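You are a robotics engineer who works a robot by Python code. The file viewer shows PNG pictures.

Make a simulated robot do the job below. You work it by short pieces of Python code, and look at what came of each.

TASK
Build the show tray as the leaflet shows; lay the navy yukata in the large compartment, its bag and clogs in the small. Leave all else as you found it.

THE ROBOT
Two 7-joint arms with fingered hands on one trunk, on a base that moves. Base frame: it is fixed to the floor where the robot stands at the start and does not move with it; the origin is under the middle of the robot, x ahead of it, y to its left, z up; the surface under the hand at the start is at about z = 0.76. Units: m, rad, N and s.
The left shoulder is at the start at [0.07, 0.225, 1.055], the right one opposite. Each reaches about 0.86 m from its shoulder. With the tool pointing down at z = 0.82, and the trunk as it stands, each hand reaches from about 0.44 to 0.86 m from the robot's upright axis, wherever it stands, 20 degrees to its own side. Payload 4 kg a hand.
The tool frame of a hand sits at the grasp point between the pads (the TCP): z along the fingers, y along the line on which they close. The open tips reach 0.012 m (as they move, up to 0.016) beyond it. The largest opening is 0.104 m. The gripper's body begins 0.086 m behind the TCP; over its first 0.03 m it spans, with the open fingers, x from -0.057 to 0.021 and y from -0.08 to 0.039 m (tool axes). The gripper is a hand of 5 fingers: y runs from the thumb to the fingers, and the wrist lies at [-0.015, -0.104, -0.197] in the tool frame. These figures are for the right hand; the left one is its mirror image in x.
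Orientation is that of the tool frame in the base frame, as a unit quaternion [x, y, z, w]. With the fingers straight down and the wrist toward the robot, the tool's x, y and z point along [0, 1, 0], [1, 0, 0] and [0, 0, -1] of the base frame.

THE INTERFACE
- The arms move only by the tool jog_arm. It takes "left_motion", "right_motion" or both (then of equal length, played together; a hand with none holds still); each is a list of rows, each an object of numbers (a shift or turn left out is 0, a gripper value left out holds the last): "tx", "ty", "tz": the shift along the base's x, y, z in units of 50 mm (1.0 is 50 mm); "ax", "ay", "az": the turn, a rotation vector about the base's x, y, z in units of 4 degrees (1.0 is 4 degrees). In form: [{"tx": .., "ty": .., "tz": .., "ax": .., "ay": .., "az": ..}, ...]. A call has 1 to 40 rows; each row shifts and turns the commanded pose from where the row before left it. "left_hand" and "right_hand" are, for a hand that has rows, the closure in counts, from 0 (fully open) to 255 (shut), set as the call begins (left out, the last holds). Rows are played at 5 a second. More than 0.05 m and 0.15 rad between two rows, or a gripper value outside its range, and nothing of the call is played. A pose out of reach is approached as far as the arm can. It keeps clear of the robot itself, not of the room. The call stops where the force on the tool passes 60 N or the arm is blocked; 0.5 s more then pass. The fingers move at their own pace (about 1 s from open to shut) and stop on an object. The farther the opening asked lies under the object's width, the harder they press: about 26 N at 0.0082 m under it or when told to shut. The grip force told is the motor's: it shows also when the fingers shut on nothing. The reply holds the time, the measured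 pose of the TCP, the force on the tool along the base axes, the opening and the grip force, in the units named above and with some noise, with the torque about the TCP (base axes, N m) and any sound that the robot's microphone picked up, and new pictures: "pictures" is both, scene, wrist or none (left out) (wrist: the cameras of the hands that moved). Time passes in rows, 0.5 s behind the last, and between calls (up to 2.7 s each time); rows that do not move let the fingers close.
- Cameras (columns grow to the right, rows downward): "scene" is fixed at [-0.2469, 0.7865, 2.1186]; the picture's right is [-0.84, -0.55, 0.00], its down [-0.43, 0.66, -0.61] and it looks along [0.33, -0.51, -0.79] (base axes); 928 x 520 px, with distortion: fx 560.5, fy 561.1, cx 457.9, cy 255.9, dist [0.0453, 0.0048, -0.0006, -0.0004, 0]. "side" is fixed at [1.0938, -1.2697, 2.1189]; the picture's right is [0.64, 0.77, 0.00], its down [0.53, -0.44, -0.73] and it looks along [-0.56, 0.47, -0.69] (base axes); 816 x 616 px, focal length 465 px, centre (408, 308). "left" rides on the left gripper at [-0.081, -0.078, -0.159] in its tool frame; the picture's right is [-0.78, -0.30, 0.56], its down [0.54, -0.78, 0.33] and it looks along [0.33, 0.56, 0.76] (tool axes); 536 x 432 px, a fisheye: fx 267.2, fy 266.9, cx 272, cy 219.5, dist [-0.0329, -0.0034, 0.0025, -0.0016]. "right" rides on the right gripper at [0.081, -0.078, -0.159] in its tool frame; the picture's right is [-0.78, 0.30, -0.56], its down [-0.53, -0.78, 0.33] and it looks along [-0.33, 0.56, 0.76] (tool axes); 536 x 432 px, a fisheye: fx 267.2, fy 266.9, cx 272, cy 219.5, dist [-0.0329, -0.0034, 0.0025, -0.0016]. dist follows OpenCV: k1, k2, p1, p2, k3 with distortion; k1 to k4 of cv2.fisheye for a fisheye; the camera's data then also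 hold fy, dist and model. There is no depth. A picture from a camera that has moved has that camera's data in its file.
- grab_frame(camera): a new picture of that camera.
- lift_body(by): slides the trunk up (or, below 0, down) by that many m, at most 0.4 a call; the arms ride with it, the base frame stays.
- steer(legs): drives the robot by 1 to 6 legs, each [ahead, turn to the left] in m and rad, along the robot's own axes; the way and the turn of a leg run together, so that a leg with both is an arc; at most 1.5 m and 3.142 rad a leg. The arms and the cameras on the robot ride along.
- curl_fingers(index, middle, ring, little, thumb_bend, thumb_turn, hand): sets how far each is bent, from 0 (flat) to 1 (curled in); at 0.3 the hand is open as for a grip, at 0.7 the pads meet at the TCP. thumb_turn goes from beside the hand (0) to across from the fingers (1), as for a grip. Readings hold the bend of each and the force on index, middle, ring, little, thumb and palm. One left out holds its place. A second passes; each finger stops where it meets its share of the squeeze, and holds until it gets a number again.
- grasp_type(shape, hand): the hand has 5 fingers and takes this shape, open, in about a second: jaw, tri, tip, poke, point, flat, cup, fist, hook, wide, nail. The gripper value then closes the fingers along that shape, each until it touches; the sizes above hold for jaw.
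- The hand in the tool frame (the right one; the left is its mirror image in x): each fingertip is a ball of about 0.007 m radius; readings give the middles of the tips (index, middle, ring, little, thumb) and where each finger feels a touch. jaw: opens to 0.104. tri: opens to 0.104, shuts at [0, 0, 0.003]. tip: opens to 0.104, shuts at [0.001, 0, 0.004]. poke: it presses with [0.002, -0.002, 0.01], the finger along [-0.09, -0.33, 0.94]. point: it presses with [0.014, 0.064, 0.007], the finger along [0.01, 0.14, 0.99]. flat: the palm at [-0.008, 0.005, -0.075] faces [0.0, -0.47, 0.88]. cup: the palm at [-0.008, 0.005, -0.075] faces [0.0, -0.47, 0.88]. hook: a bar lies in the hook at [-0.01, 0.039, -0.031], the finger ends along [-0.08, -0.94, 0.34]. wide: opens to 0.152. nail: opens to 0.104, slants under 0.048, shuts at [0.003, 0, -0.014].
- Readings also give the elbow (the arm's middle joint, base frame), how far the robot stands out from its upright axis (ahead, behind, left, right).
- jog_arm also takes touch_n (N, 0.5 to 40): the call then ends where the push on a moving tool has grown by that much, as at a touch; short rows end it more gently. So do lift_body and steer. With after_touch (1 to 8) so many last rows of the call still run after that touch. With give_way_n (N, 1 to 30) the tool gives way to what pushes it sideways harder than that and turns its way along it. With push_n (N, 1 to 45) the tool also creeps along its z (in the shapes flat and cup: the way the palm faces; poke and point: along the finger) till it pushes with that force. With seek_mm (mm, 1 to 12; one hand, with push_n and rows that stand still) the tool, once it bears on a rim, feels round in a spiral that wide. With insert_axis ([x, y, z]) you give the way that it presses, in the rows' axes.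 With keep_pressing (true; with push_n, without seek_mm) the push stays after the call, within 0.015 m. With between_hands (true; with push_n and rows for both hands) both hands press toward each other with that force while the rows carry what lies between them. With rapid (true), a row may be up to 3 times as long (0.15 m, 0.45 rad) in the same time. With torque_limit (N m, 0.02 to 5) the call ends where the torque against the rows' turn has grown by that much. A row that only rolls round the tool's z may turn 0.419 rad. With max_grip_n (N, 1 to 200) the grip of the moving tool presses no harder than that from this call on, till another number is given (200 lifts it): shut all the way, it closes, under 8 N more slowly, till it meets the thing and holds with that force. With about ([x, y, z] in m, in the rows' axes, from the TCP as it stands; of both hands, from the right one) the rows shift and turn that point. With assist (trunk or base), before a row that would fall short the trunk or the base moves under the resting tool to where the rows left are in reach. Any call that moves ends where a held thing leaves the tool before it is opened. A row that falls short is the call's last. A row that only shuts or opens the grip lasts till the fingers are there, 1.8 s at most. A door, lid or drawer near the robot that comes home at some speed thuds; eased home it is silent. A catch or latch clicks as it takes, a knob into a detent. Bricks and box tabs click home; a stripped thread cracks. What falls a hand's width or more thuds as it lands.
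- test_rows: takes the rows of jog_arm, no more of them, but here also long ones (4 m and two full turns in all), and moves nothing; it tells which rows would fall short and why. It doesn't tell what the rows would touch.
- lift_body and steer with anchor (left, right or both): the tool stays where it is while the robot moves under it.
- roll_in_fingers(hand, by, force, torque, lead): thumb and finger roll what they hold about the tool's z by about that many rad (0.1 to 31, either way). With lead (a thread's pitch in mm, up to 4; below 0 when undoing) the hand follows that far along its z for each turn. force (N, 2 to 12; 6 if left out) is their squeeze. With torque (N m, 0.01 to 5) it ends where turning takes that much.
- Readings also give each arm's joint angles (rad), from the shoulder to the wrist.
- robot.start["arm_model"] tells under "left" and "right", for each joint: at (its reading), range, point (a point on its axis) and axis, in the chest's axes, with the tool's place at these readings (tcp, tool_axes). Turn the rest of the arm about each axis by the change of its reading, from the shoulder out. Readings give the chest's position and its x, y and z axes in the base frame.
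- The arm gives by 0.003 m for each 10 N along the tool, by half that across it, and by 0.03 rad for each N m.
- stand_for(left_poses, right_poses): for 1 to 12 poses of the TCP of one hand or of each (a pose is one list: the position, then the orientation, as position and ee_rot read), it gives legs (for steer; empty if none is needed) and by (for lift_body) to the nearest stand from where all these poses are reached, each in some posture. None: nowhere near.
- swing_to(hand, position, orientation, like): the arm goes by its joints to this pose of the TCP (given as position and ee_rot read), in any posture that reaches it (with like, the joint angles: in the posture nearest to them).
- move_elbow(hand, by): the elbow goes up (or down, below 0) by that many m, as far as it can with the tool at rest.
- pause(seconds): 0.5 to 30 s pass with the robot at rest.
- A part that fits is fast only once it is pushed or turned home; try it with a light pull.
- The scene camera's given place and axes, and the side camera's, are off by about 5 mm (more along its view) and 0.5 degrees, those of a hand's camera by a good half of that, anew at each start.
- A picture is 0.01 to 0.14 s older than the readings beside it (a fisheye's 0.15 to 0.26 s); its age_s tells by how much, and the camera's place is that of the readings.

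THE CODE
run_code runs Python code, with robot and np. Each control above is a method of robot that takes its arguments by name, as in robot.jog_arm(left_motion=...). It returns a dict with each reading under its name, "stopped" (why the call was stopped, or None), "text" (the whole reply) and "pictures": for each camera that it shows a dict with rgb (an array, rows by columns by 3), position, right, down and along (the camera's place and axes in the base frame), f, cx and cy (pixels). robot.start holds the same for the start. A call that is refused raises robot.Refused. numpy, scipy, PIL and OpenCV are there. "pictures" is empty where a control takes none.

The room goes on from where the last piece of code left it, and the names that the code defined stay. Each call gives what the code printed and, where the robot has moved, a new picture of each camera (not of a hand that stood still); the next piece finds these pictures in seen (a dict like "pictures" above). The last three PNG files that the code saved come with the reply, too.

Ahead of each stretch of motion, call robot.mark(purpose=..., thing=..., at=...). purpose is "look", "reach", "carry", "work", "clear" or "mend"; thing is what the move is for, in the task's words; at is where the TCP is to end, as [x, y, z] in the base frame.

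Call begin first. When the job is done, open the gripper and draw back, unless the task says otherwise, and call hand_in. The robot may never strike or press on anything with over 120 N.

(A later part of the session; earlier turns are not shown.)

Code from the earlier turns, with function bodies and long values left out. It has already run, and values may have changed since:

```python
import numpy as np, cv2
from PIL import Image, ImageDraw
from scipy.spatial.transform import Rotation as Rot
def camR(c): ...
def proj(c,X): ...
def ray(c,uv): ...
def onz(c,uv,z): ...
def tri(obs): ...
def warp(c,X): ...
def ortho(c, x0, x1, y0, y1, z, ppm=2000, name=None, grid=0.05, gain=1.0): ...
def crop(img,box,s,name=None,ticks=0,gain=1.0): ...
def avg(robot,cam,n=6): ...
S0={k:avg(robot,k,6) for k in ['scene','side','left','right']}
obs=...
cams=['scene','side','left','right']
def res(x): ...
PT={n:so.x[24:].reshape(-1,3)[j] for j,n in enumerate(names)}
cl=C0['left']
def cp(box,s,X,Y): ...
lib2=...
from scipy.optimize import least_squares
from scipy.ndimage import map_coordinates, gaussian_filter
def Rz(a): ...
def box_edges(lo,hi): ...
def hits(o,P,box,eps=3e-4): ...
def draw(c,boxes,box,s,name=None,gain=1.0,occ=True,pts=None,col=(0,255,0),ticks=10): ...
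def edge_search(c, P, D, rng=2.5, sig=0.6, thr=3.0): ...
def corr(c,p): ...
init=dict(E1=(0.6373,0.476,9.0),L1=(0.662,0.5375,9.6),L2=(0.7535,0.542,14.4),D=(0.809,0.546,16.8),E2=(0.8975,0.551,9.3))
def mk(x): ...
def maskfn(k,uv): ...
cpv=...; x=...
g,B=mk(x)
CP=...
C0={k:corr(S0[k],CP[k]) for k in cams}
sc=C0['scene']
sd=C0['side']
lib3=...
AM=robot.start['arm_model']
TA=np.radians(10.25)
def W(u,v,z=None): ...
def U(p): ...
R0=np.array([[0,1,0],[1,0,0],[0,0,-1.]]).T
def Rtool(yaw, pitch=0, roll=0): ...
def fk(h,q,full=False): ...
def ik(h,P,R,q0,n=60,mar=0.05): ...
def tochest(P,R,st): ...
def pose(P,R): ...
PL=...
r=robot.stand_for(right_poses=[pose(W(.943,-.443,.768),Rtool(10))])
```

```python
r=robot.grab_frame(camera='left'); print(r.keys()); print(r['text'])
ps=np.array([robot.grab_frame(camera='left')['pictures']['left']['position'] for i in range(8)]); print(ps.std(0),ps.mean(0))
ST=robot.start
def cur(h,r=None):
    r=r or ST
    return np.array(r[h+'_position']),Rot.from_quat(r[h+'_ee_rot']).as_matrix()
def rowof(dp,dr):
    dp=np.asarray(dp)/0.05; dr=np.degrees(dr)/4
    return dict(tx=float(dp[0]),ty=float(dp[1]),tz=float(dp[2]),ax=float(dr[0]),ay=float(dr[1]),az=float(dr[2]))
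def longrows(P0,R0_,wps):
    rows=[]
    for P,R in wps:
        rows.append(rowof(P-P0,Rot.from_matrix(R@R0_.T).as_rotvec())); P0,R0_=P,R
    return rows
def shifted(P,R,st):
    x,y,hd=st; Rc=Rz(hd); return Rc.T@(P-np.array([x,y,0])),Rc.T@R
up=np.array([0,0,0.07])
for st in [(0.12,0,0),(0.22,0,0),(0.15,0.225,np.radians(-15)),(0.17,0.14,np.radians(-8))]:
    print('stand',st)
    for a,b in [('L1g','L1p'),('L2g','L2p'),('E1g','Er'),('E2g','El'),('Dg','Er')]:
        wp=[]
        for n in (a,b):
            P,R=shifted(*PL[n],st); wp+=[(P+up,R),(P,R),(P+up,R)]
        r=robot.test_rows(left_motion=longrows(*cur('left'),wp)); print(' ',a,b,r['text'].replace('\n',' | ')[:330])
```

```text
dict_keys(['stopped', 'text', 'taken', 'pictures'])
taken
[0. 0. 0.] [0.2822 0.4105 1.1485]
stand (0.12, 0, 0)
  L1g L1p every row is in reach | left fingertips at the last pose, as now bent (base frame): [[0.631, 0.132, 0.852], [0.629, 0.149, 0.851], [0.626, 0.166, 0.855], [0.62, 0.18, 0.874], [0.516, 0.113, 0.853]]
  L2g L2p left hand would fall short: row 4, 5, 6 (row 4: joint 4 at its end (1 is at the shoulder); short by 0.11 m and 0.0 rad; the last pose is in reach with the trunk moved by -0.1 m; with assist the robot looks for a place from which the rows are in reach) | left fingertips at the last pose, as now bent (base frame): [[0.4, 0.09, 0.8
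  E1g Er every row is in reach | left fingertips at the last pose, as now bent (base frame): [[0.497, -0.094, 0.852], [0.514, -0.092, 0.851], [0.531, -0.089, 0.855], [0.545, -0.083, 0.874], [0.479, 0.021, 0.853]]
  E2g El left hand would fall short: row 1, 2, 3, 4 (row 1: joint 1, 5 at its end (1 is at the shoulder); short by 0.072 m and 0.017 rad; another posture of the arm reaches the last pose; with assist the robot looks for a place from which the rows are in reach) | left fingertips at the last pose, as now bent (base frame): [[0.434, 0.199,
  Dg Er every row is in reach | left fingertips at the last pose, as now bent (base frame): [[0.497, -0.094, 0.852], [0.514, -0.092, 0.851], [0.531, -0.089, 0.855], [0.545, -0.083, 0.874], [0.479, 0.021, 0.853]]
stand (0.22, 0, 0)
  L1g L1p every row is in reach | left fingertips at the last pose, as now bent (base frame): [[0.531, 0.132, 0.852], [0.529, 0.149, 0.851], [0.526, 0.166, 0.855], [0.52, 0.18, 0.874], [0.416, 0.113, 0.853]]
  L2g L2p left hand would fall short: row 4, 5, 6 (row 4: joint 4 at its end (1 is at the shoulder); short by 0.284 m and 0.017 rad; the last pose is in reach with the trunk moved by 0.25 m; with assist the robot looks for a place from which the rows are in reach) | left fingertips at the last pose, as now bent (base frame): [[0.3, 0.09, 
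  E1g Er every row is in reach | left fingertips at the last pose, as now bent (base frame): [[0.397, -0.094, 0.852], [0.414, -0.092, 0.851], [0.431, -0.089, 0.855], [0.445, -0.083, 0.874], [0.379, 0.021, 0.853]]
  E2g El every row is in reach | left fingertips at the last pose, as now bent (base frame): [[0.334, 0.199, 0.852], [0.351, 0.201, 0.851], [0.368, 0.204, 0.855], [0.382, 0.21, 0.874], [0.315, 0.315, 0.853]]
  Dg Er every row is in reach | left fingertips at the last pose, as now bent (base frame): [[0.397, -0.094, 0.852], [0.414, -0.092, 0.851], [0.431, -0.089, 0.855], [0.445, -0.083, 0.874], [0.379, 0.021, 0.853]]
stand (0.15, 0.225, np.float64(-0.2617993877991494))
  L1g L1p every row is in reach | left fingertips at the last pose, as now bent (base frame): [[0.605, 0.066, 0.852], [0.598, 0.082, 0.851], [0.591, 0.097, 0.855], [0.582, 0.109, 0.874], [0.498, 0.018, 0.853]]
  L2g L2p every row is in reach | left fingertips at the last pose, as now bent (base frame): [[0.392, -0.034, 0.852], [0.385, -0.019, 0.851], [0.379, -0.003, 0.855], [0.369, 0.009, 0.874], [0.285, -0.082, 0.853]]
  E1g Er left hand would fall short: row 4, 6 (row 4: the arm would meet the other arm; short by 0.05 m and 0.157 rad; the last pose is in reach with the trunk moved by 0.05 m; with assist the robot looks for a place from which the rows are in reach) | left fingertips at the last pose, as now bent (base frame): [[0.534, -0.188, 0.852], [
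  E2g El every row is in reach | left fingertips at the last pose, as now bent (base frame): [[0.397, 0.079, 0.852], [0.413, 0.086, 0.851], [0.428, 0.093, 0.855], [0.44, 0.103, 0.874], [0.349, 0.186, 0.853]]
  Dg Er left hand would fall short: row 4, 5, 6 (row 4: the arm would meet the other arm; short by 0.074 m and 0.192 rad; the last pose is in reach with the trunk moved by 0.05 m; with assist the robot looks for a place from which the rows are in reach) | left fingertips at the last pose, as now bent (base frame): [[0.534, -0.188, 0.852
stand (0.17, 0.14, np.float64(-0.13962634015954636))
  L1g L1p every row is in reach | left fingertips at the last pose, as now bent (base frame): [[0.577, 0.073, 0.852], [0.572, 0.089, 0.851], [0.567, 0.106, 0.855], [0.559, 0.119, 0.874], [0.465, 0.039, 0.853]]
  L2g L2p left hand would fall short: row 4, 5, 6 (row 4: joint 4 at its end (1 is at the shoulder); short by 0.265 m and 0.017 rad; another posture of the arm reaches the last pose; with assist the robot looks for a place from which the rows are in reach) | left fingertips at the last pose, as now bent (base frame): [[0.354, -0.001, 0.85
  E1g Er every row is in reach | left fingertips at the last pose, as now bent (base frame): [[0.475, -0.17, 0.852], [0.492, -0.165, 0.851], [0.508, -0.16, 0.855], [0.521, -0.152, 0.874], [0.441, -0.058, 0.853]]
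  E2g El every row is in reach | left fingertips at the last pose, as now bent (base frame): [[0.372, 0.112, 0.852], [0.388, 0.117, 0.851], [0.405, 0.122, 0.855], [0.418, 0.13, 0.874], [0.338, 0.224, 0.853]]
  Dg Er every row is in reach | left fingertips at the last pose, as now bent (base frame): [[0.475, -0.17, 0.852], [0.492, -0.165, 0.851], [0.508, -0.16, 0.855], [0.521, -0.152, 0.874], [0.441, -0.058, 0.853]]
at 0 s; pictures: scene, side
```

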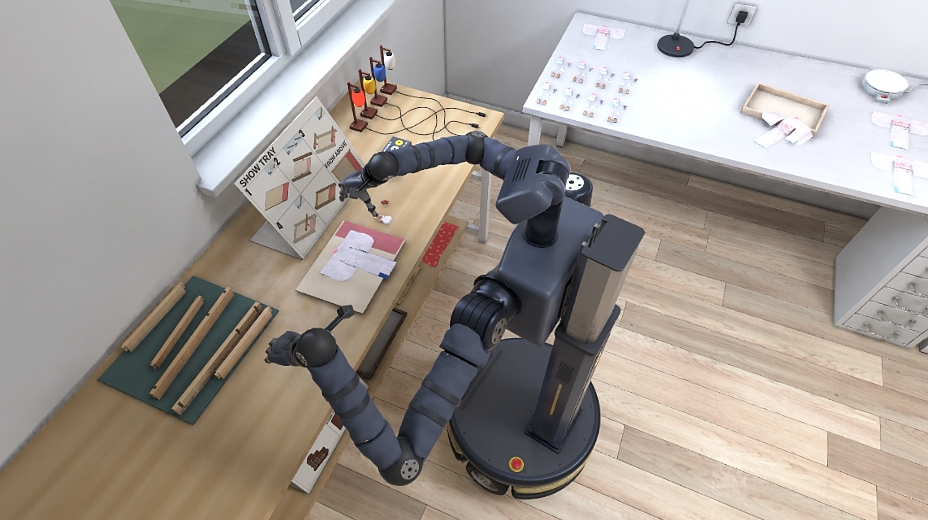

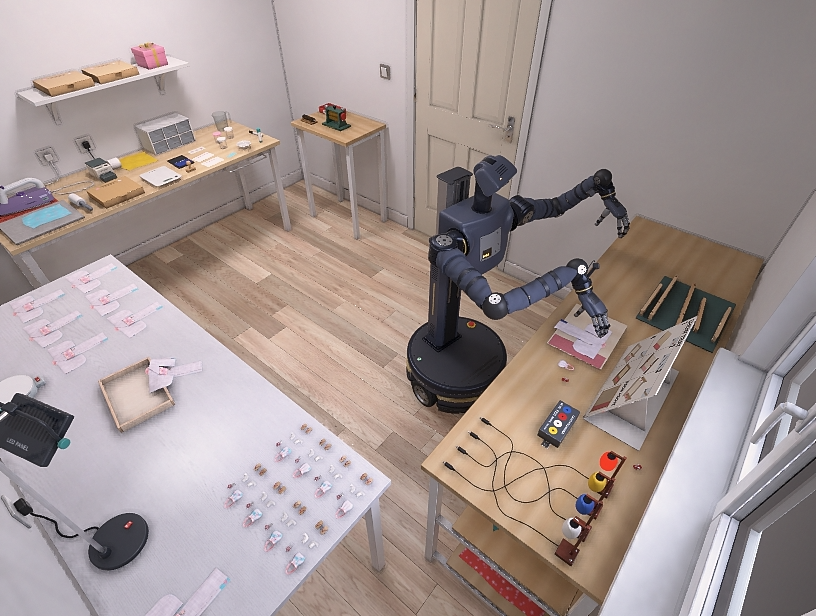

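```python
rng_=np.random.default_rng(0)
def best(h,P,R,st,n=14):
    Pc,Rc=tochest(P,R,st); rg=np.array(AM[h]['range']); out=[]
    seeds=[np.array([a,b,c,1.7,e,-1.6,g]) for a,b,c,e,g in [(-.17,1.18,1.0,1.4,.16),(1.47,.22,1.24,.84,-1.1),(.6,.6,1.1,1.1,-.5),(0.3,1.2,1.4,1.2,0)]] if h=='left' else [np.array([a,b,c,1.7,e,-1.6,g]) for a,b,c,e,g in [(1.47,.22,-1.24,.84,1.14),(.6,.6,-1.1,1.1,.5),(-.17,1.18,-1.0,1.4,-.16)]]
    for s in seeds:
        for k in range(3):
            q,e=ik(h,Pc,Rc,s+rng_.normal(0,.25,7)*(k>0),mar=0.0)
            if e<1e-3:
                m=np.minimum(q-rg[:,0],rg[:,1]-q); el=fk(h,q,True)[3][3]
                out.append((m.min(),q,Rz(st[2])@el+np.array([st[0],st[1],st[3]])))
    if not out: return None
    return max(out,key=lambda t:t[0])
PL['L1g']=(W(.745,.485,.78),Rtool(9.7)); PL['L1p']=(W(.70,0.075,.78),Rtool(12))
for st in [(0.08,0,0,1.055),(0.10,0,0,1.15),(0.22,0,0,1.15),(0.15,0.225,np.radians(-15),1.12)]:
    print(st)
    for n in ['L1g','L1p','L2g','L2p','E1g','E2g','Dg','El','Er']:
        b=best('left',*PL[n],st); print('  ',n,None if b is None else (round(b[0],2),np.round(b[1],2),np.round(b[2],2)))
```

```text
(0.08, 0, 0, 1.055)
   L1g (np.float64(0.96), array([ 0.58,  1.14, -0.33,  1.19,  1.16, -1.05, -0.06]), array([0.24, 0.52, 0.95]))
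   L1p (np.float64(0.41), array([ 0.8 ,  0.59, -0.77,  1.8 ,  0.45, -1.6 ,  0.93]), array([0.36, 0.4 , 0.87]))
   L2g (np.float64(0.89), array([ 0.95,  0.83, -0.52,  0.97,  0.84, -1.12,  0.12]), array([0.35, 0.46, 0.94]))
   L2p (np.float64(0.07), array([ 0.03, -0.24, -0.55,  2.42, -0.65, -1.94,  0.29]), array([0.18, 0.14, 0.74]))
   E1g (np.float64(0.83), array([ 0.47,  1.12, -0.35,  1.68,  0.92, -1.18,  0.44]), array([0.23, 0.52, 0.93]))
   E2g None
   Dg (np.float64(0.29), array([ 1.29,  0.57, -0.59,  0.33,  0.77, -0.93, -0.09]), array([0.43, 0.39, 0.99]))
   El (np.float64(0.56), array([ 0.56,  0.95, -0.44,  1.84,  1.58, -1.44, -0.82]), array([0.27, 0.49, 0.9 ]))
   Er (np.float64(0.69), array([ 0.99,  0.29, -0.95,  1.55,  1.2 , -1.32, -0.38]), array([0.42, 0.3 , 0.89]))
(0.1, 0, 0, 1.15)
   L1g (np.float64(1.1), array([ 0.35,  1.03, -0.17,  1.14,  1.1 , -0.91, -0.14]), array([0.25, 0.51, 0.99]))
   L1p (np.float64(0.58), array([ 0.58,  0.56, -0.74,  1.77,  0.28, -1.42,  0.94]), array([0.34, 0.39, 0.92]))
   L2g (np.float64(0.92), array([ 0.76,  0.81, -0.48,  0.95,  0.83, -0.94,  0.12]), array([0.34, 0.46, 0.99]))
   L2p (np.float64(0.19), array([-0.26, -0.14, -0.53,  2.32, -0.61, -1.56,  0.44]), array([0.1 , 0.17, 0.83]))
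   E1g (np.float64(0.87), array([ 0.22,  1.02, -0.26,  1.64,  0.78, -1.  ,  0.43]), array([0.23, 0.5 , 0.98]))
   E2g None
   Dg (np.float64(0.24), array([ 1.13,  0.41,  0.52,  0.28, -0.11, -0.81, -0.34]), array([0.45, 0.37, 1.04]))
   El (np.float64(0.63), array([ 0.28,  0.84, -0.33,  1.8 ,  1.42, -1.38, -0.97]), array([0.25, 0.47, 0.94]))
   Er (np.float64(0.68), array([ 0.77,  0.27, -0.94,  1.52,  1.06, -1.22, -0.48]), array([0.4 , 0.3 , 0.93]))
(0.22, 0, 0, 1.15)
   L1g (np.float64(0.92), array([-0.23,  0.86,  0.52,  1.53,  1.  , -1.08, -0.22]), array([0.26, 0.48, 0.95]))
   L1p (np.float64(0.33), array([ 0.23,  0.63, -0.62,  2.18,  0.13, -1.57,  0.98]), array([0.37, 0.41, 0.89]))
   L2g (np.float64(1.01), array([ 0.19,  1.1 , -0.22,  1.51,  0.89, -0.92,  0.38]), array([0.34, 0.52, 1.  ]))
   L2p None
   E1g (np.float64(0.51), array([-0.37,  0.81,  0.37,  2.01,  0.73, -1.13,  0.27]), array([0.23, 0.47, 0.94]))
   E2g (np.float64(0.67), array([ 0.88,  0.69, -0.39,  0.7 ,  0.84, -0.92, -0.18]), array([0.5 , 0.43, 1.  ]))
   Dg (np.float64(1.07), array([ 0.53,  0.97, -0.45,  1.25,  0.84, -0.94,  0.34]), array([0.4 , 0.49, 0.99]))
   El (np.float64(0.33), array([-0.23,  0.71,  0.13,  2.18,  1.31, -1.52, -0.98]), array([0.25, 0.44, 0.9 ]))
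   Er (np.float64(0.55), array([ 0.51,  0.34, -0.91,  1.96,  0.83, -1.33, -0.27]), array([0.46, 0.32, 0.88]))
(0.15, 0.225, np.float64(-0.2617993877991494), 1.12)
   L1g (np.float64(0.41), array([-0.04,  0.25,  0.76,  2.1 ,  0.37, -1.59, -0.14]), array([0.3 , 0.52, 0.8 ]))
   L1p (np.float64(0.17), array([ 0.4 ,  0.12, -0.6 ,  1.91, -0.24, -1.84,  0.95]), array([0.42, 0.42, 0.82]))
   L2g (np.float64(0.63), array([ 0.18,  1.15, -0.32,  1.88,  0.6 , -1.22,  1.03]), array([0.4 , 0.7 , 0.99]))
   L2p (np.float64(0.07), array([-0.06, -0.33, -0.97,  1.99, -0.95, -1.92,  0.96]), array([0.24, 0.31, 0.81]))
   E1g (np.float64(0.2), array([-0.1 ,  0.26,  0.27,  2.31,  0.12, -1.64,  0.31]), array([0.29, 0.51, 0.8 ]))
   E2g (np.float64(0.9), array([ 0.71,  0.85, -0.51,  1.22,  0.65, -1.11,  0.54]), array([0.49, 0.62, 0.96]))
   Dg (np.float64(0.76), array([ 0.42,  0.98, -0.4 ,  1.63,  0.55, -1.25,  0.88]), array([0.44, 0.66, 0.95]))
   El (np.float64(0.24), array([ 0.18,  0.72, -0.44,  2.28,  0.98, -1.35, -0.26]), array([0.39, 0.61, 0.87]))
   Er (np.float64(0.48), array([ 0.88,  0.07, -1.08,  1.46,  0.81, -1.18,  0.01]), array([0.53, 0.36, 0.92]))
at 0 s; pictures: none, as the robot has not moved
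```

```python
a=crop(sc,(735,75,835,160),9,gain=0.85); b=crop(sd,(110,340,215,425),9)
im=Image.new('RGB',(a.width+b.width,a.height)); im.paste(a,(0,0)); im.paste(b,(a.width,0)); im.save('a.png')
def orthoU(c,u0,u1,v0,v1,z,ppm=3000,name=None,grid=0.02,gain=1.0,ang=None,org=(0,0)):
    ang=TA if ang is None else ang
    c2=dict(c); R=Rz(-ang)
    c2['position']=R@(np.asarray(c['position'])-np.array([org[0],org[1],0]))
    for k in ('right','down','along'): c2[k]=R@np.asarray(c[k])
    return ortho(c2,u0,u1,v0,v1,z,ppm,name,grid,gain)
orthoU(C0['right'],0.44,0.76,-0.28,0.18,0.770,3000,'b.png',gain=0.95)
orthoU(sc,0.44,0.76,-0.28,0.18,0.770,3000,'c.png')
```

```text
at 0 s; pictures: a.png, b.png, c.png
```

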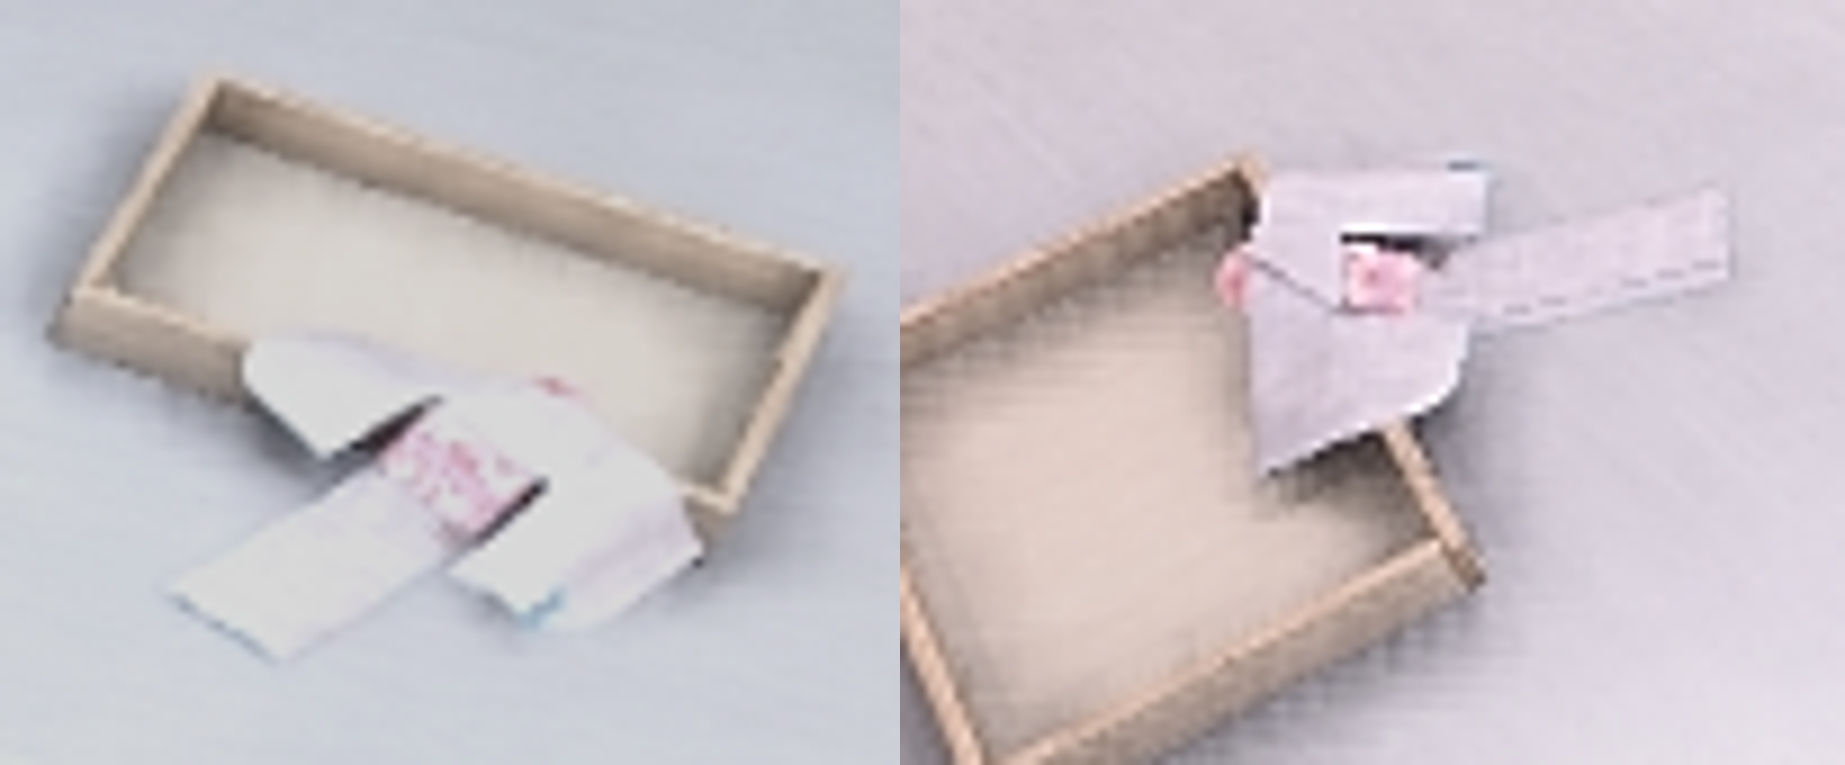

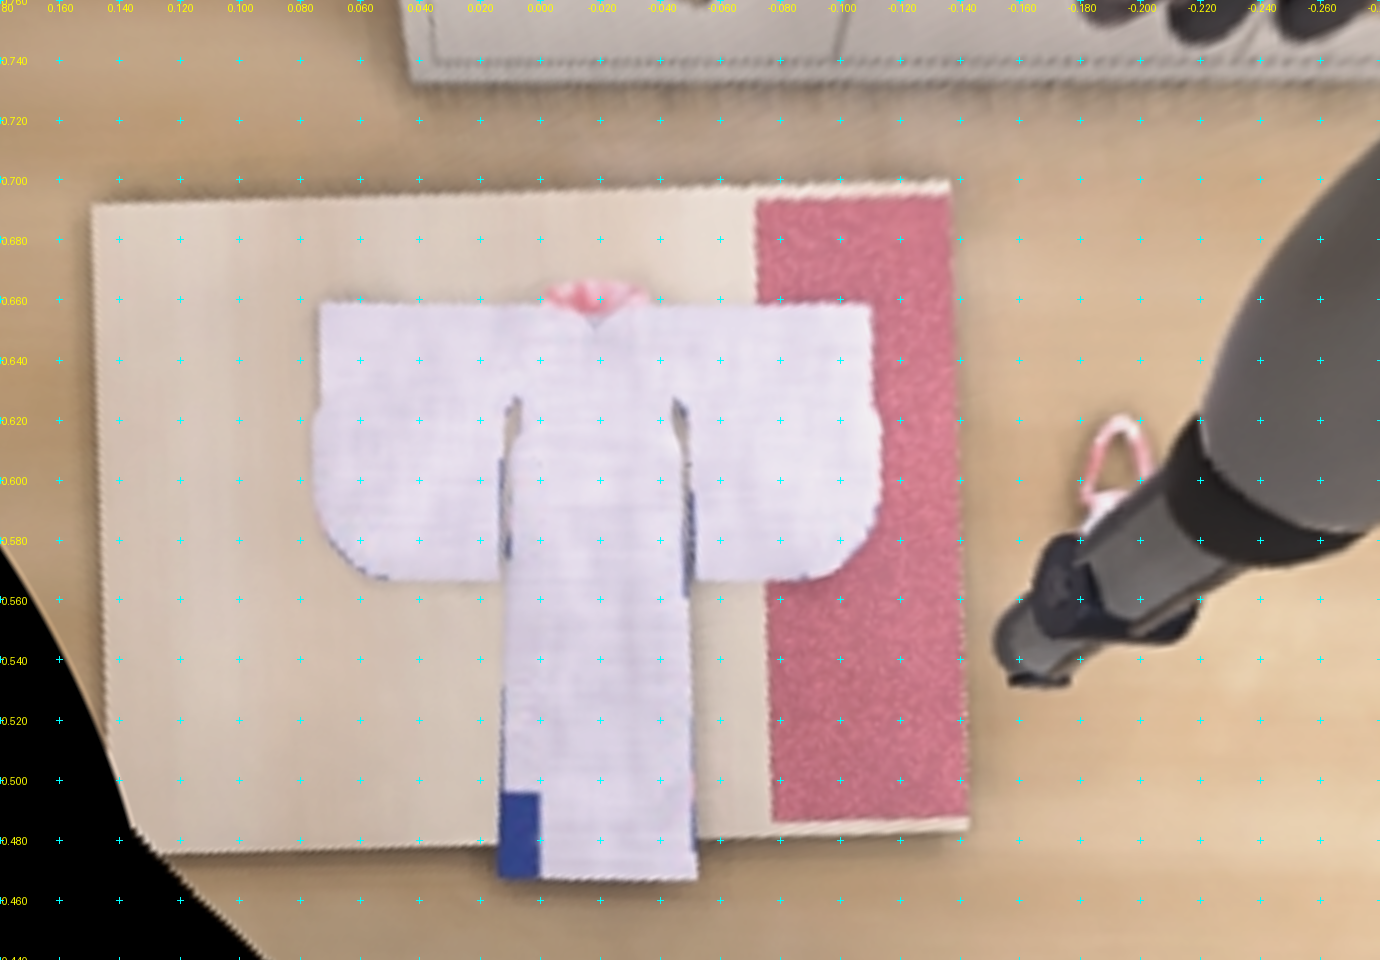

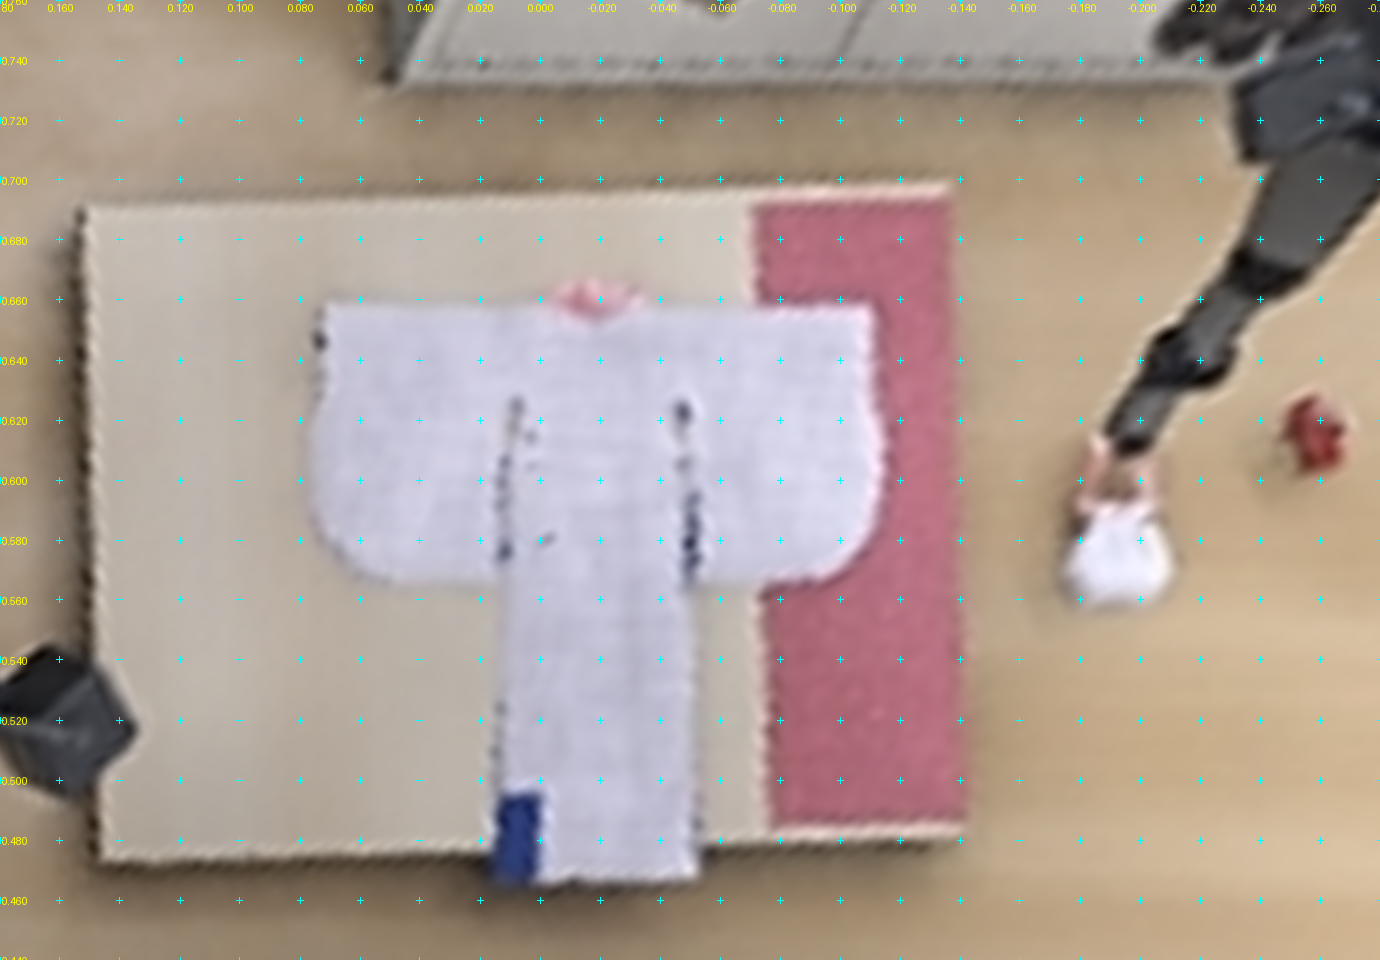

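```python
def shifted(P,R,st):
    x,y,hd,dz=st; Rc=Rz(hd); return Rc.T@(P-np.array([x,y,dz])),Rc.T@R
PL['Y']=(W(.60,-.021,.78),Rtool(10)); PL['Yp']=(W(.60,.33,.772),Rtool(10))
PL['L2p']=(W(.465,-0.005,.78),Rtool(12))
for st in [(0.05,0,0,0.06),(0.05,0,0,0.1),(0.07,0,0,0.1),(0.07,0,0,0.14),(0.09,0,0,0.14),(0.06,0,np.radians(-6),0.1)]:
    wp=[]
    for n in ['L1g','L1p','L2g','L2p']:
        P,R=shifted(*PL[n],st); wp+=[(P+up,R),(P,R),(P+up,R)]
    r=robot.test_rows(left_motion=longrows(*cur('left'),wp)); print(st,r['text'].split('left fingertips')[0][:300])
    for n in ['L2g','L2p']:
        b=best('left',*PL[n],(st[0],st[1],st[2],1.055+st[3])); print('     ',n,None if b is None else (round(b[0],2),np.round(b[1],2),np.round(b[2],2)))
print(r.keys())
```

```text
(0.05, 0, 0, 0.06) every row is in reach

      L2g (np.float64(0.61), array([ 1.19,  0.21,  1.18,  0.64, -0.6 , -1.  , -0.66]), array([0.42, 0.31, 1.  ]))
      L2p (np.float64(0.09), array([ 0.31,  0.29, -0.86,  2.25, -0.15, -1.92,  1.02]), array([0.23, 0.31, 0.81]))
(0.05, 0, 0, 0.1) every row is in reach

      L2g (np.float64(0.47), array([ 1.12,  0.28,  1.05,  0.5 , -0.46, -0.9 , -0.59]), array([0.4 , 0.33, 1.03]))
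      L2p (np.float64(0.33), array([ 0.01,  0.07, -0.62,  2.18, -0.41, -1.68,  0.7 ]), array([0.14, 0.24, 0.83]))
(0.07, 0, 0, 0.1) every row is in reach

      L2g (np.float64(0.68), array([ 0.87,  0.41,  0.36,  0.72,  0.17, -1.04, -0.33]), array([0.38, 0.36, 0.98]))
      L2p (np.float64(0.28), array([-0.16, -0.1 , -0.53,  2.23, -0.55, -1.58,  0.51]), array([0.1 , 0.18, 0.83]))
(0.07, 0, 0, 0.14) every row is in reach

      L2g (np.float64(0.53), array([ 0.88,  0.62, -0.39,  0.57,  0.75, -0.8 , -0.11]), array([0.36, 0.41, 1.04]))
      L2p (np.float64(0.37), array([-0.03,  0.19, -0.71,  2.14, -0.4 , -1.6 ,  0.87]), array([0.14, 0.27, 0.87]))
(0.09, 0, 0, 0.14) every row is in reach

      L2g (np.float64(0.72), array([ 0.78,  0.37,  0.47,  0.76,  0.14, -1.  , -0.39]), array([0.39, 0.35, 0.99]))
      L2p (np.float64(0.32), array([ 0.05,  0.32, -0.87,  2.19, -0.34, -1.67,  1.05]), array([0.19, 0.31, 0.88]))
(0.06, 0, np.float64(-0.10471975511965978), 0.1) every row is in reach

      L2g (np.float64(0.75), array([ 0.74,  0.61,  0.16,  0.79,  0.44, -1.03, -0.2 ]), array([0.37, 0.39, 0.97]))
      L2p (np.float64(0.24), array([-0.04,  0.18, -0.6 ,  2.28, -0.39, -1.73,  0.81]), array([0.16, 0.26, 0.83]))
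dict_keys(['stopped', 'text', 'every row is in reach', 'left fingertips at the last pose, as now bent (base frame)', 'pictures'])
at 0 s; pictures: scene, side
```

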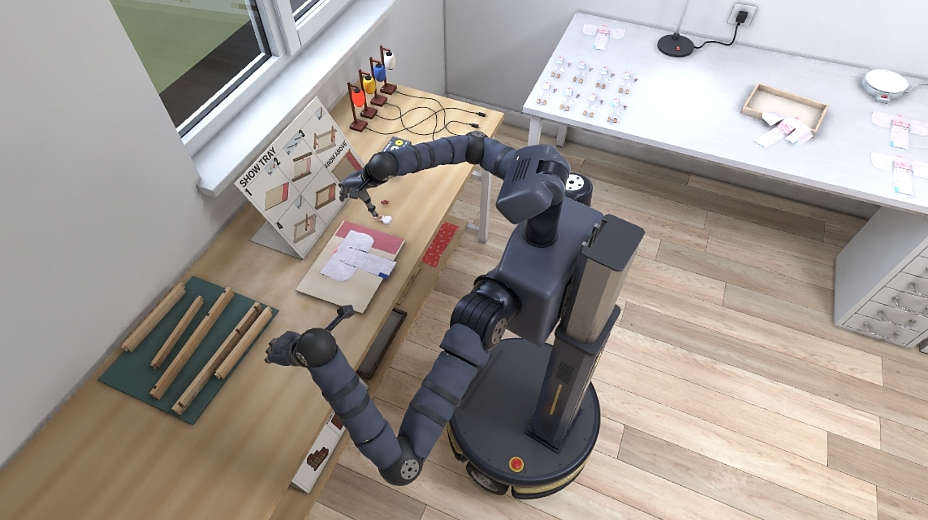

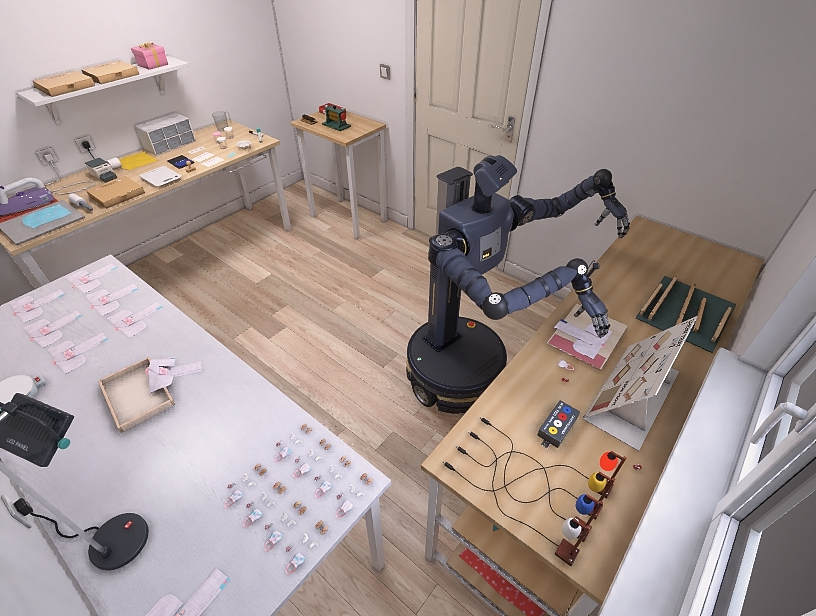

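```python
lib4=r'''
from scipy.spatial.transform import Slerp
CMD={}
def upd(r,hands=()):
    global ST
    if 'left_position' in r: ST=r
    for h in hands: CMD[h]=cur(h,r)
    return r
def dense(P0,R0_,wps,blend):
    pts=[np.r_[P0,0,0,0]]+[np.r_[P,Rot.from_matrix(R@R0_.T).as_rotvec()*0.3] for P,R in wps]
    pts=[p for i,p in enumerate(pts) if i==0 or np.linalg.norm(p-pts[i-1])>1e-7]
    if len(pts)==1: return np.array([pts[0],pts[0]]),np.array([0,1e-9])
    out=[pts[0]]
    for i in range(1,len(pts)-1):
        a,b,c=pts[i-1:i+2]; la,lc=np.linalg.norm(b-a),np.linalg.norm(c-b); d=min(blend,la*.5,lc*.5)
        p,q=b+(a-b)*d/la,b+(c-b)*d/lc
        for t in np.linspace(0,1,12): out.append((1-t)**2*p+2*t*(1-t)*b+t*t*q)
    out.append(pts[-1]); out=np.array(out)
    s=np.r_[0,np.cumsum(np.linalg.norm(np.diff(out,axis=0),axis=1)+1e-12)]
    return out,s
def plan(left=None,right=None,step=0.035,blend=0.04,n=None,tail=0,head=0,ease=True):
    D={h:dense(*CMD[h],w,blend) for h,w in (('left',left),('right',right)) if w}
    L=max(s[-1] for o,s in D.values())
    if n is None: n=max(1,int(np.ceil(L/step)))+(2 if ease and L>2*step else 0)
    w=np.ones(n)
    if ease and n>=5: w[0]=w[-1]=0.3; w[1]=w[-2]=0.7
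    f=np.r_[0,np.cumsum(w)]/w.sum(); rows={}
    for h,(o,s) in D.items():
        Q=np.stack([np.interp(f*s[-1],s,o[:,k]) for k in range(6)],1); RR=Rot.from_rotvec(Q[:,3:]/0.3)
        z=rowof(np.zeros(3),np.zeros(3))
        rows[h+'_motion']=[z]*head+[rowof(Q[i+1,:3]-Q[i,:3],(RR[i+1]*RR[i].inv()).as_rotvec()) for i in range(n)]+[z]*tail
    return rows
def yawof(R): return np.degrees(np.arctan2(R[1,1],R[0,1]))
def show(r,hands=('left','right')):
    if r.get('stopped'): print('STOPPED:',r['stopped'])
    known=('time','left_','right_','trunk','robot x','stands','chest')
    for l in r['text'].split('\n'):
        if not l.startswith(known): print('  >',l)
    for h in hands:
        P,R=cur(h,r); e=(P-CMD[h][0])*1000 if h in CMD else 0
        print(h,'uvz',U(P),'yaw %.2f'%yawof(R),'err mm',np.round(Rz(-TA)@e,1),'rot',np.round(np.degrees(Rz(-TA)@Rot.from_matrix(R@CMD[h][1].T).as_rotvec()),2),'F',np.round(Rz(-TA)@r[h+'_wrist_force'],1),'M',np.round(Rz(-TA)@r[h+'_moment'],2),'gap',r[h+'_finger_gap'],'grip',r[h+'_gripper_force'],r[h+'_finger forces'],'elbow',U(r[h+'_elbow']).round(2))
    print('t',r['time'],'base',r['robot x, y, heading'],'chest z',r['chest position'][2])
def test(left=None,right=None,**k):
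    r=robot.test_rows(**plan(left,right,**k)); t=r['text'].split('left fingertips')[0].split('right fingertips')[0]
    return t.strip()
def go(left=None,right=None,step=0.035,blend=0.04,n=None,tail=0,head=0,ease=True,check=True,quiet=False,**kw):
    rows=plan(left,right,step,blend,n,tail,head,ease)
    if check:
        t=robot.test_rows(**rows)['text']
        if 'every row is in reach' not in t: raise RuntimeError(t)
    r=robot.jog_arm(**rows,**kw); upd(r)
    for h,w in (('left',left),('right',right)):
        if w: CMD[h]=(np.array(w[-1][0]),w[-1][1])
    if not quiet: show(r,[h for h,w in (('left',left),('right',right)) if w])
    if r.get('stopped') or 'push_n' in kw or 'give_way_n' in kw:
        for h,w in (('left',left),('right',right)):
            if w: CMD[h]=(cur(h,r)[0],CMD[h][1] if not r.get('stopped') else cur(h,r)[1])
    return r
def cnt(gap): return int(round(np.clip(255*(1-gap/0.104),0,255)))
SH={}
def snap(tag,cs,n=5):
    out={}
    for k in cs:
        c=avg(robot,k,n); c['cam']=k; c['st']={a:b for a,b in ST.items() if a not in('pictures','text','arm_model')}
        SH[tag+'_'+k]=c; out[k]=corr(c,CP[k])
    return out
def mark(p,t,P): robot.mark(purpose=p,thing=t,at=[float(round(a,4)) for a in P])
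'''
open('lib4.py','w').write(lib4); exec(lib4)
for k in cams:
    S0[k]['cam']=k; S0[k]['st']={a:b for a,b in robot.start.items() if a not in('pictures','text','arm_model')}; SH['s0_'+k]=S0[k]
mark('reach','navy yukata',W(.60,-.021,.78))
r=robot.lift_body(by=0.12); upd(r,('left','right')); show(r)
r=robot.steer(legs=[[0.08,0.0]]); upd(r,('left','right')); show(r)
print(r['text'])
```

```text
left uvz [0.4434 0.4207 1.1084] yaw -0.16 err mm [0. 0. 0.] rot [0. 0. 0.] F [ 0.8  0.1 -0.5] M [0.04 0.02 0.  ] gap 0.1036 grip 0.0 [0.1, 0.0, 0.0, 0.1, 0.0, 0.0] elbow [0.16 0.52 1.07]
right uvz [ 0.6028 -0.0953  1.039 ] yaw 0.00 err mm [0. 0. 0.] rot [0. 0. 0.] F [0.  0.  0.2] M [-0.    0.04  0.02] gap 0.1038 grip 0.0 [0.0, 0.1, 0.1, 0.1, 0.0, 0.1] elbow [ 0.34 -0.34  1.15]
t 2.0 base [-0.0009, 0.0004, -0.001] chest z 1.1757
left uvz [0.5209 0.4063 1.111 ] yaw -0.08 err mm [0. 0. 0.] rot [0. 0. 0.] F [-0.4 -1.   0.4] M [ 0.03 -0.03 -0.02] gap 0.1036 grip 0.1 [0.1, 0.0, 0.0, 0.0, 0.0, 0.1] elbow [0.24 0.51 1.07]
right uvz [ 0.6821 -0.111   1.0401] yaw 0.00 err mm [0. 0. 0.] rot [0. 0. 0.] F [-0.6 -0.6  0.3] M [ 0.01 -0.02 -0.04] gap 0.1037 grip 0.1 [0.0, 0.0, 0.1, 0.1, 0.0, 0.0] elbow [ 0.42 -0.36  1.15]
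t 3.7 base [0.0828, -0.0009, 0.001] chest z 1.1749
time: 3.7
left_position: [0.4403, 0.4925, 1.111]
left_ee_rot: [0.708, 0.707, 0.0, 0.001]
left_wrist_force: [-0.2, -1.1, 0.4]
left_moment: [0.03, -0.02, -0.02]
left_finger_gap: 0.1036
left_gripper_force: 0.1
left_shape: jaw
left_bend: [0.3, 0.3, 0.3, 0.3, 0.3, 0.97]
left_finger forces: [0.1, 0.0, 0.0, 0.0, 0.0, 0.1]
left_fingertips: [[-0.0061, 0.0583, 0.0027], [0.0112, 0.0587, 0.0036], [0.0282, 0.0598, -0.0002], [0.043, 0.057, -0.0195], [-0.0006, -0.0583, 0.0014]]
left_joint angles: [-0.168, 1.183, 1.005, 2.065, 1.407, -1.827, 0.162]
left_elbow: [0.1432, 0.5392, 1.0658]
right_position: [0.691, 0.0122, 1.0401]
right_ee_rot: [0.707, 0.707, 0.0, 0.0]
right_wrist_force: [-0.5, -0.7, 0.3]
right_moment: [0.01, -0.02, -0.04]
right_finger_gap: 0.1037
right_gripper_force: 0.1
right_shape: jaw
right_bend: [0.3, 0.3, 0.3, 0.3, 0.3, 0.97]
right_finger forces: [0.0, 0.0, 0.1, 0.1, 0.0, 0.0]
right_fingertips: [[0.0059, 0.0579, 0.0027], [-0.0104, 0.0585, 0.0051], [-0.028, 0.059, 0.0], [-0.0429, 0.0564, -0.0191], [-0.0002, -0.0586, 0.0019]]
right_joint angles: [1.466, 0.22, -1.241, 1.511, 0.836, -1.627, 1.143]
right_elbow: [0.4771, -0.2767, 1.1478]
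trunk travel left (down, up): [-0.671, 0.269]
robot x, y, heading: [0.0828, -0.0009, 0.001]
stands out: [0.685, 0.27, 0.6, 0.349]
chest position: [0.0792, 0.0022, 1.1749]
chest axes: [[1.0, 0.0, 0.0013], [0.0, 1.0, -0.0001], [-0.0013, 0.0001, 1.0]]
at 4 s; pictures: scene, right, left, side
```

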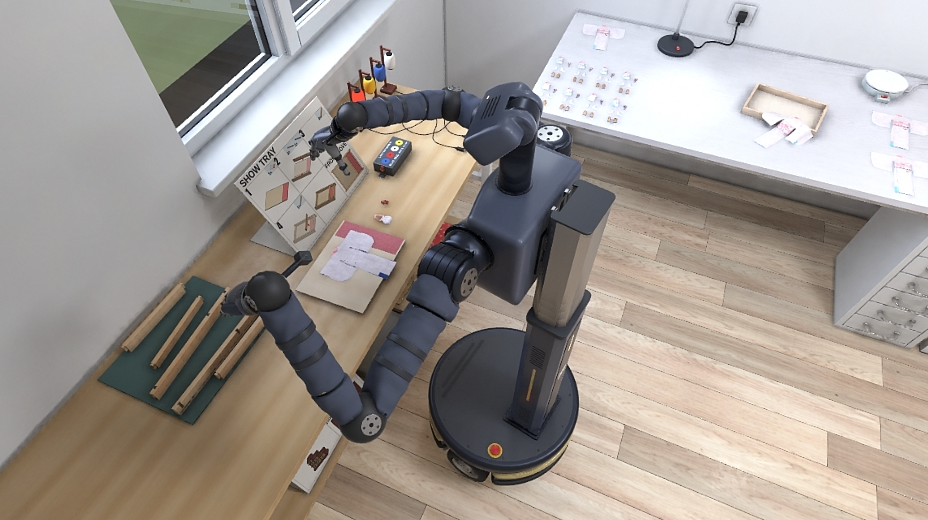

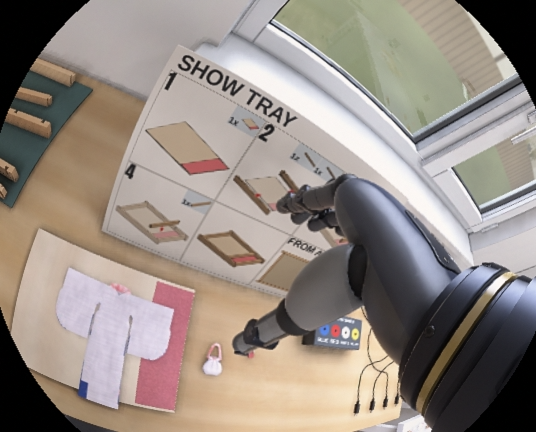

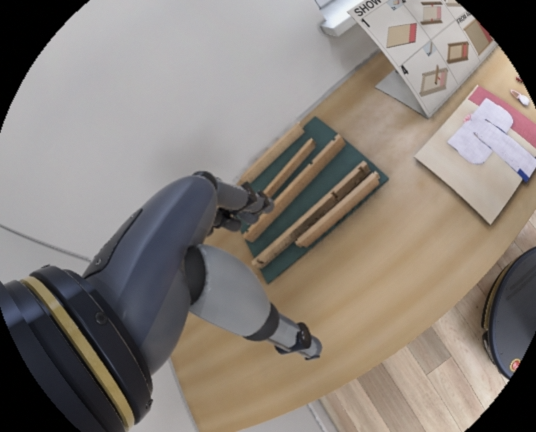

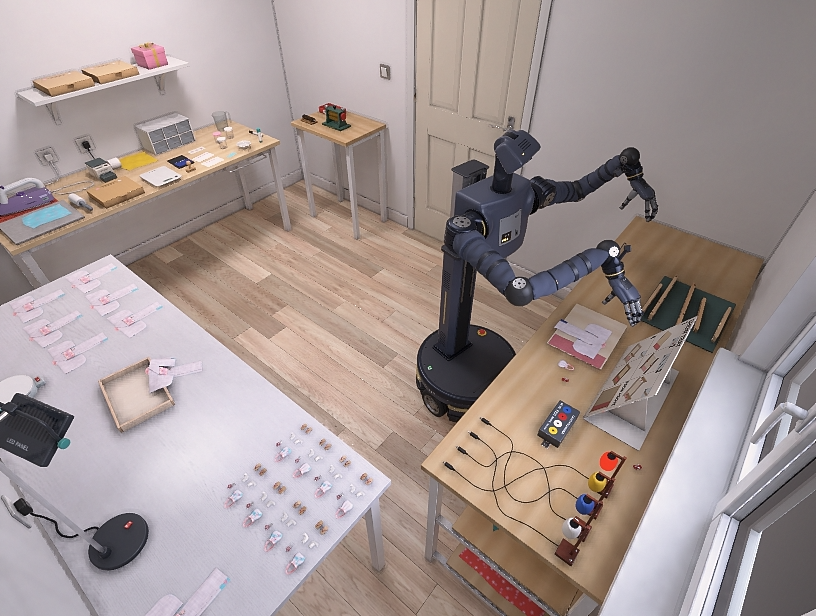

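```python
V=snap('s1',cams,10)
def leaf(c,name,w=1400):
    TL,TR,BL=PT['LTL'],PT['LTR'],PT['LBL']; h=int(w*np.linalg.norm(BL-TL)/np.linalg.norm(TR-TL))
    a,b=np.meshgrid(np.linspace(-.02,1.02,w),np.linspace(-.02,1.02,h))
    Image.fromarray(warp(c,TL+a[...,None]*(TR-TL)+b[...,None]*(BL-TL))).save(name)
leaf(V['right'],'a.png'); leaf(C0['right'],'b.png'); leaf(V['scene'],'c.png')
print(SH['s1_left']['position'], cur('left')[0]+cur('left')[1]@np.array([-0.081,-0.078,-0.159]))
```

```text
[0.3613 0.412  1.2697] [0.362  0.4118 1.27  ]
at 4 s; pictures: a.png, b.png, c.png
```

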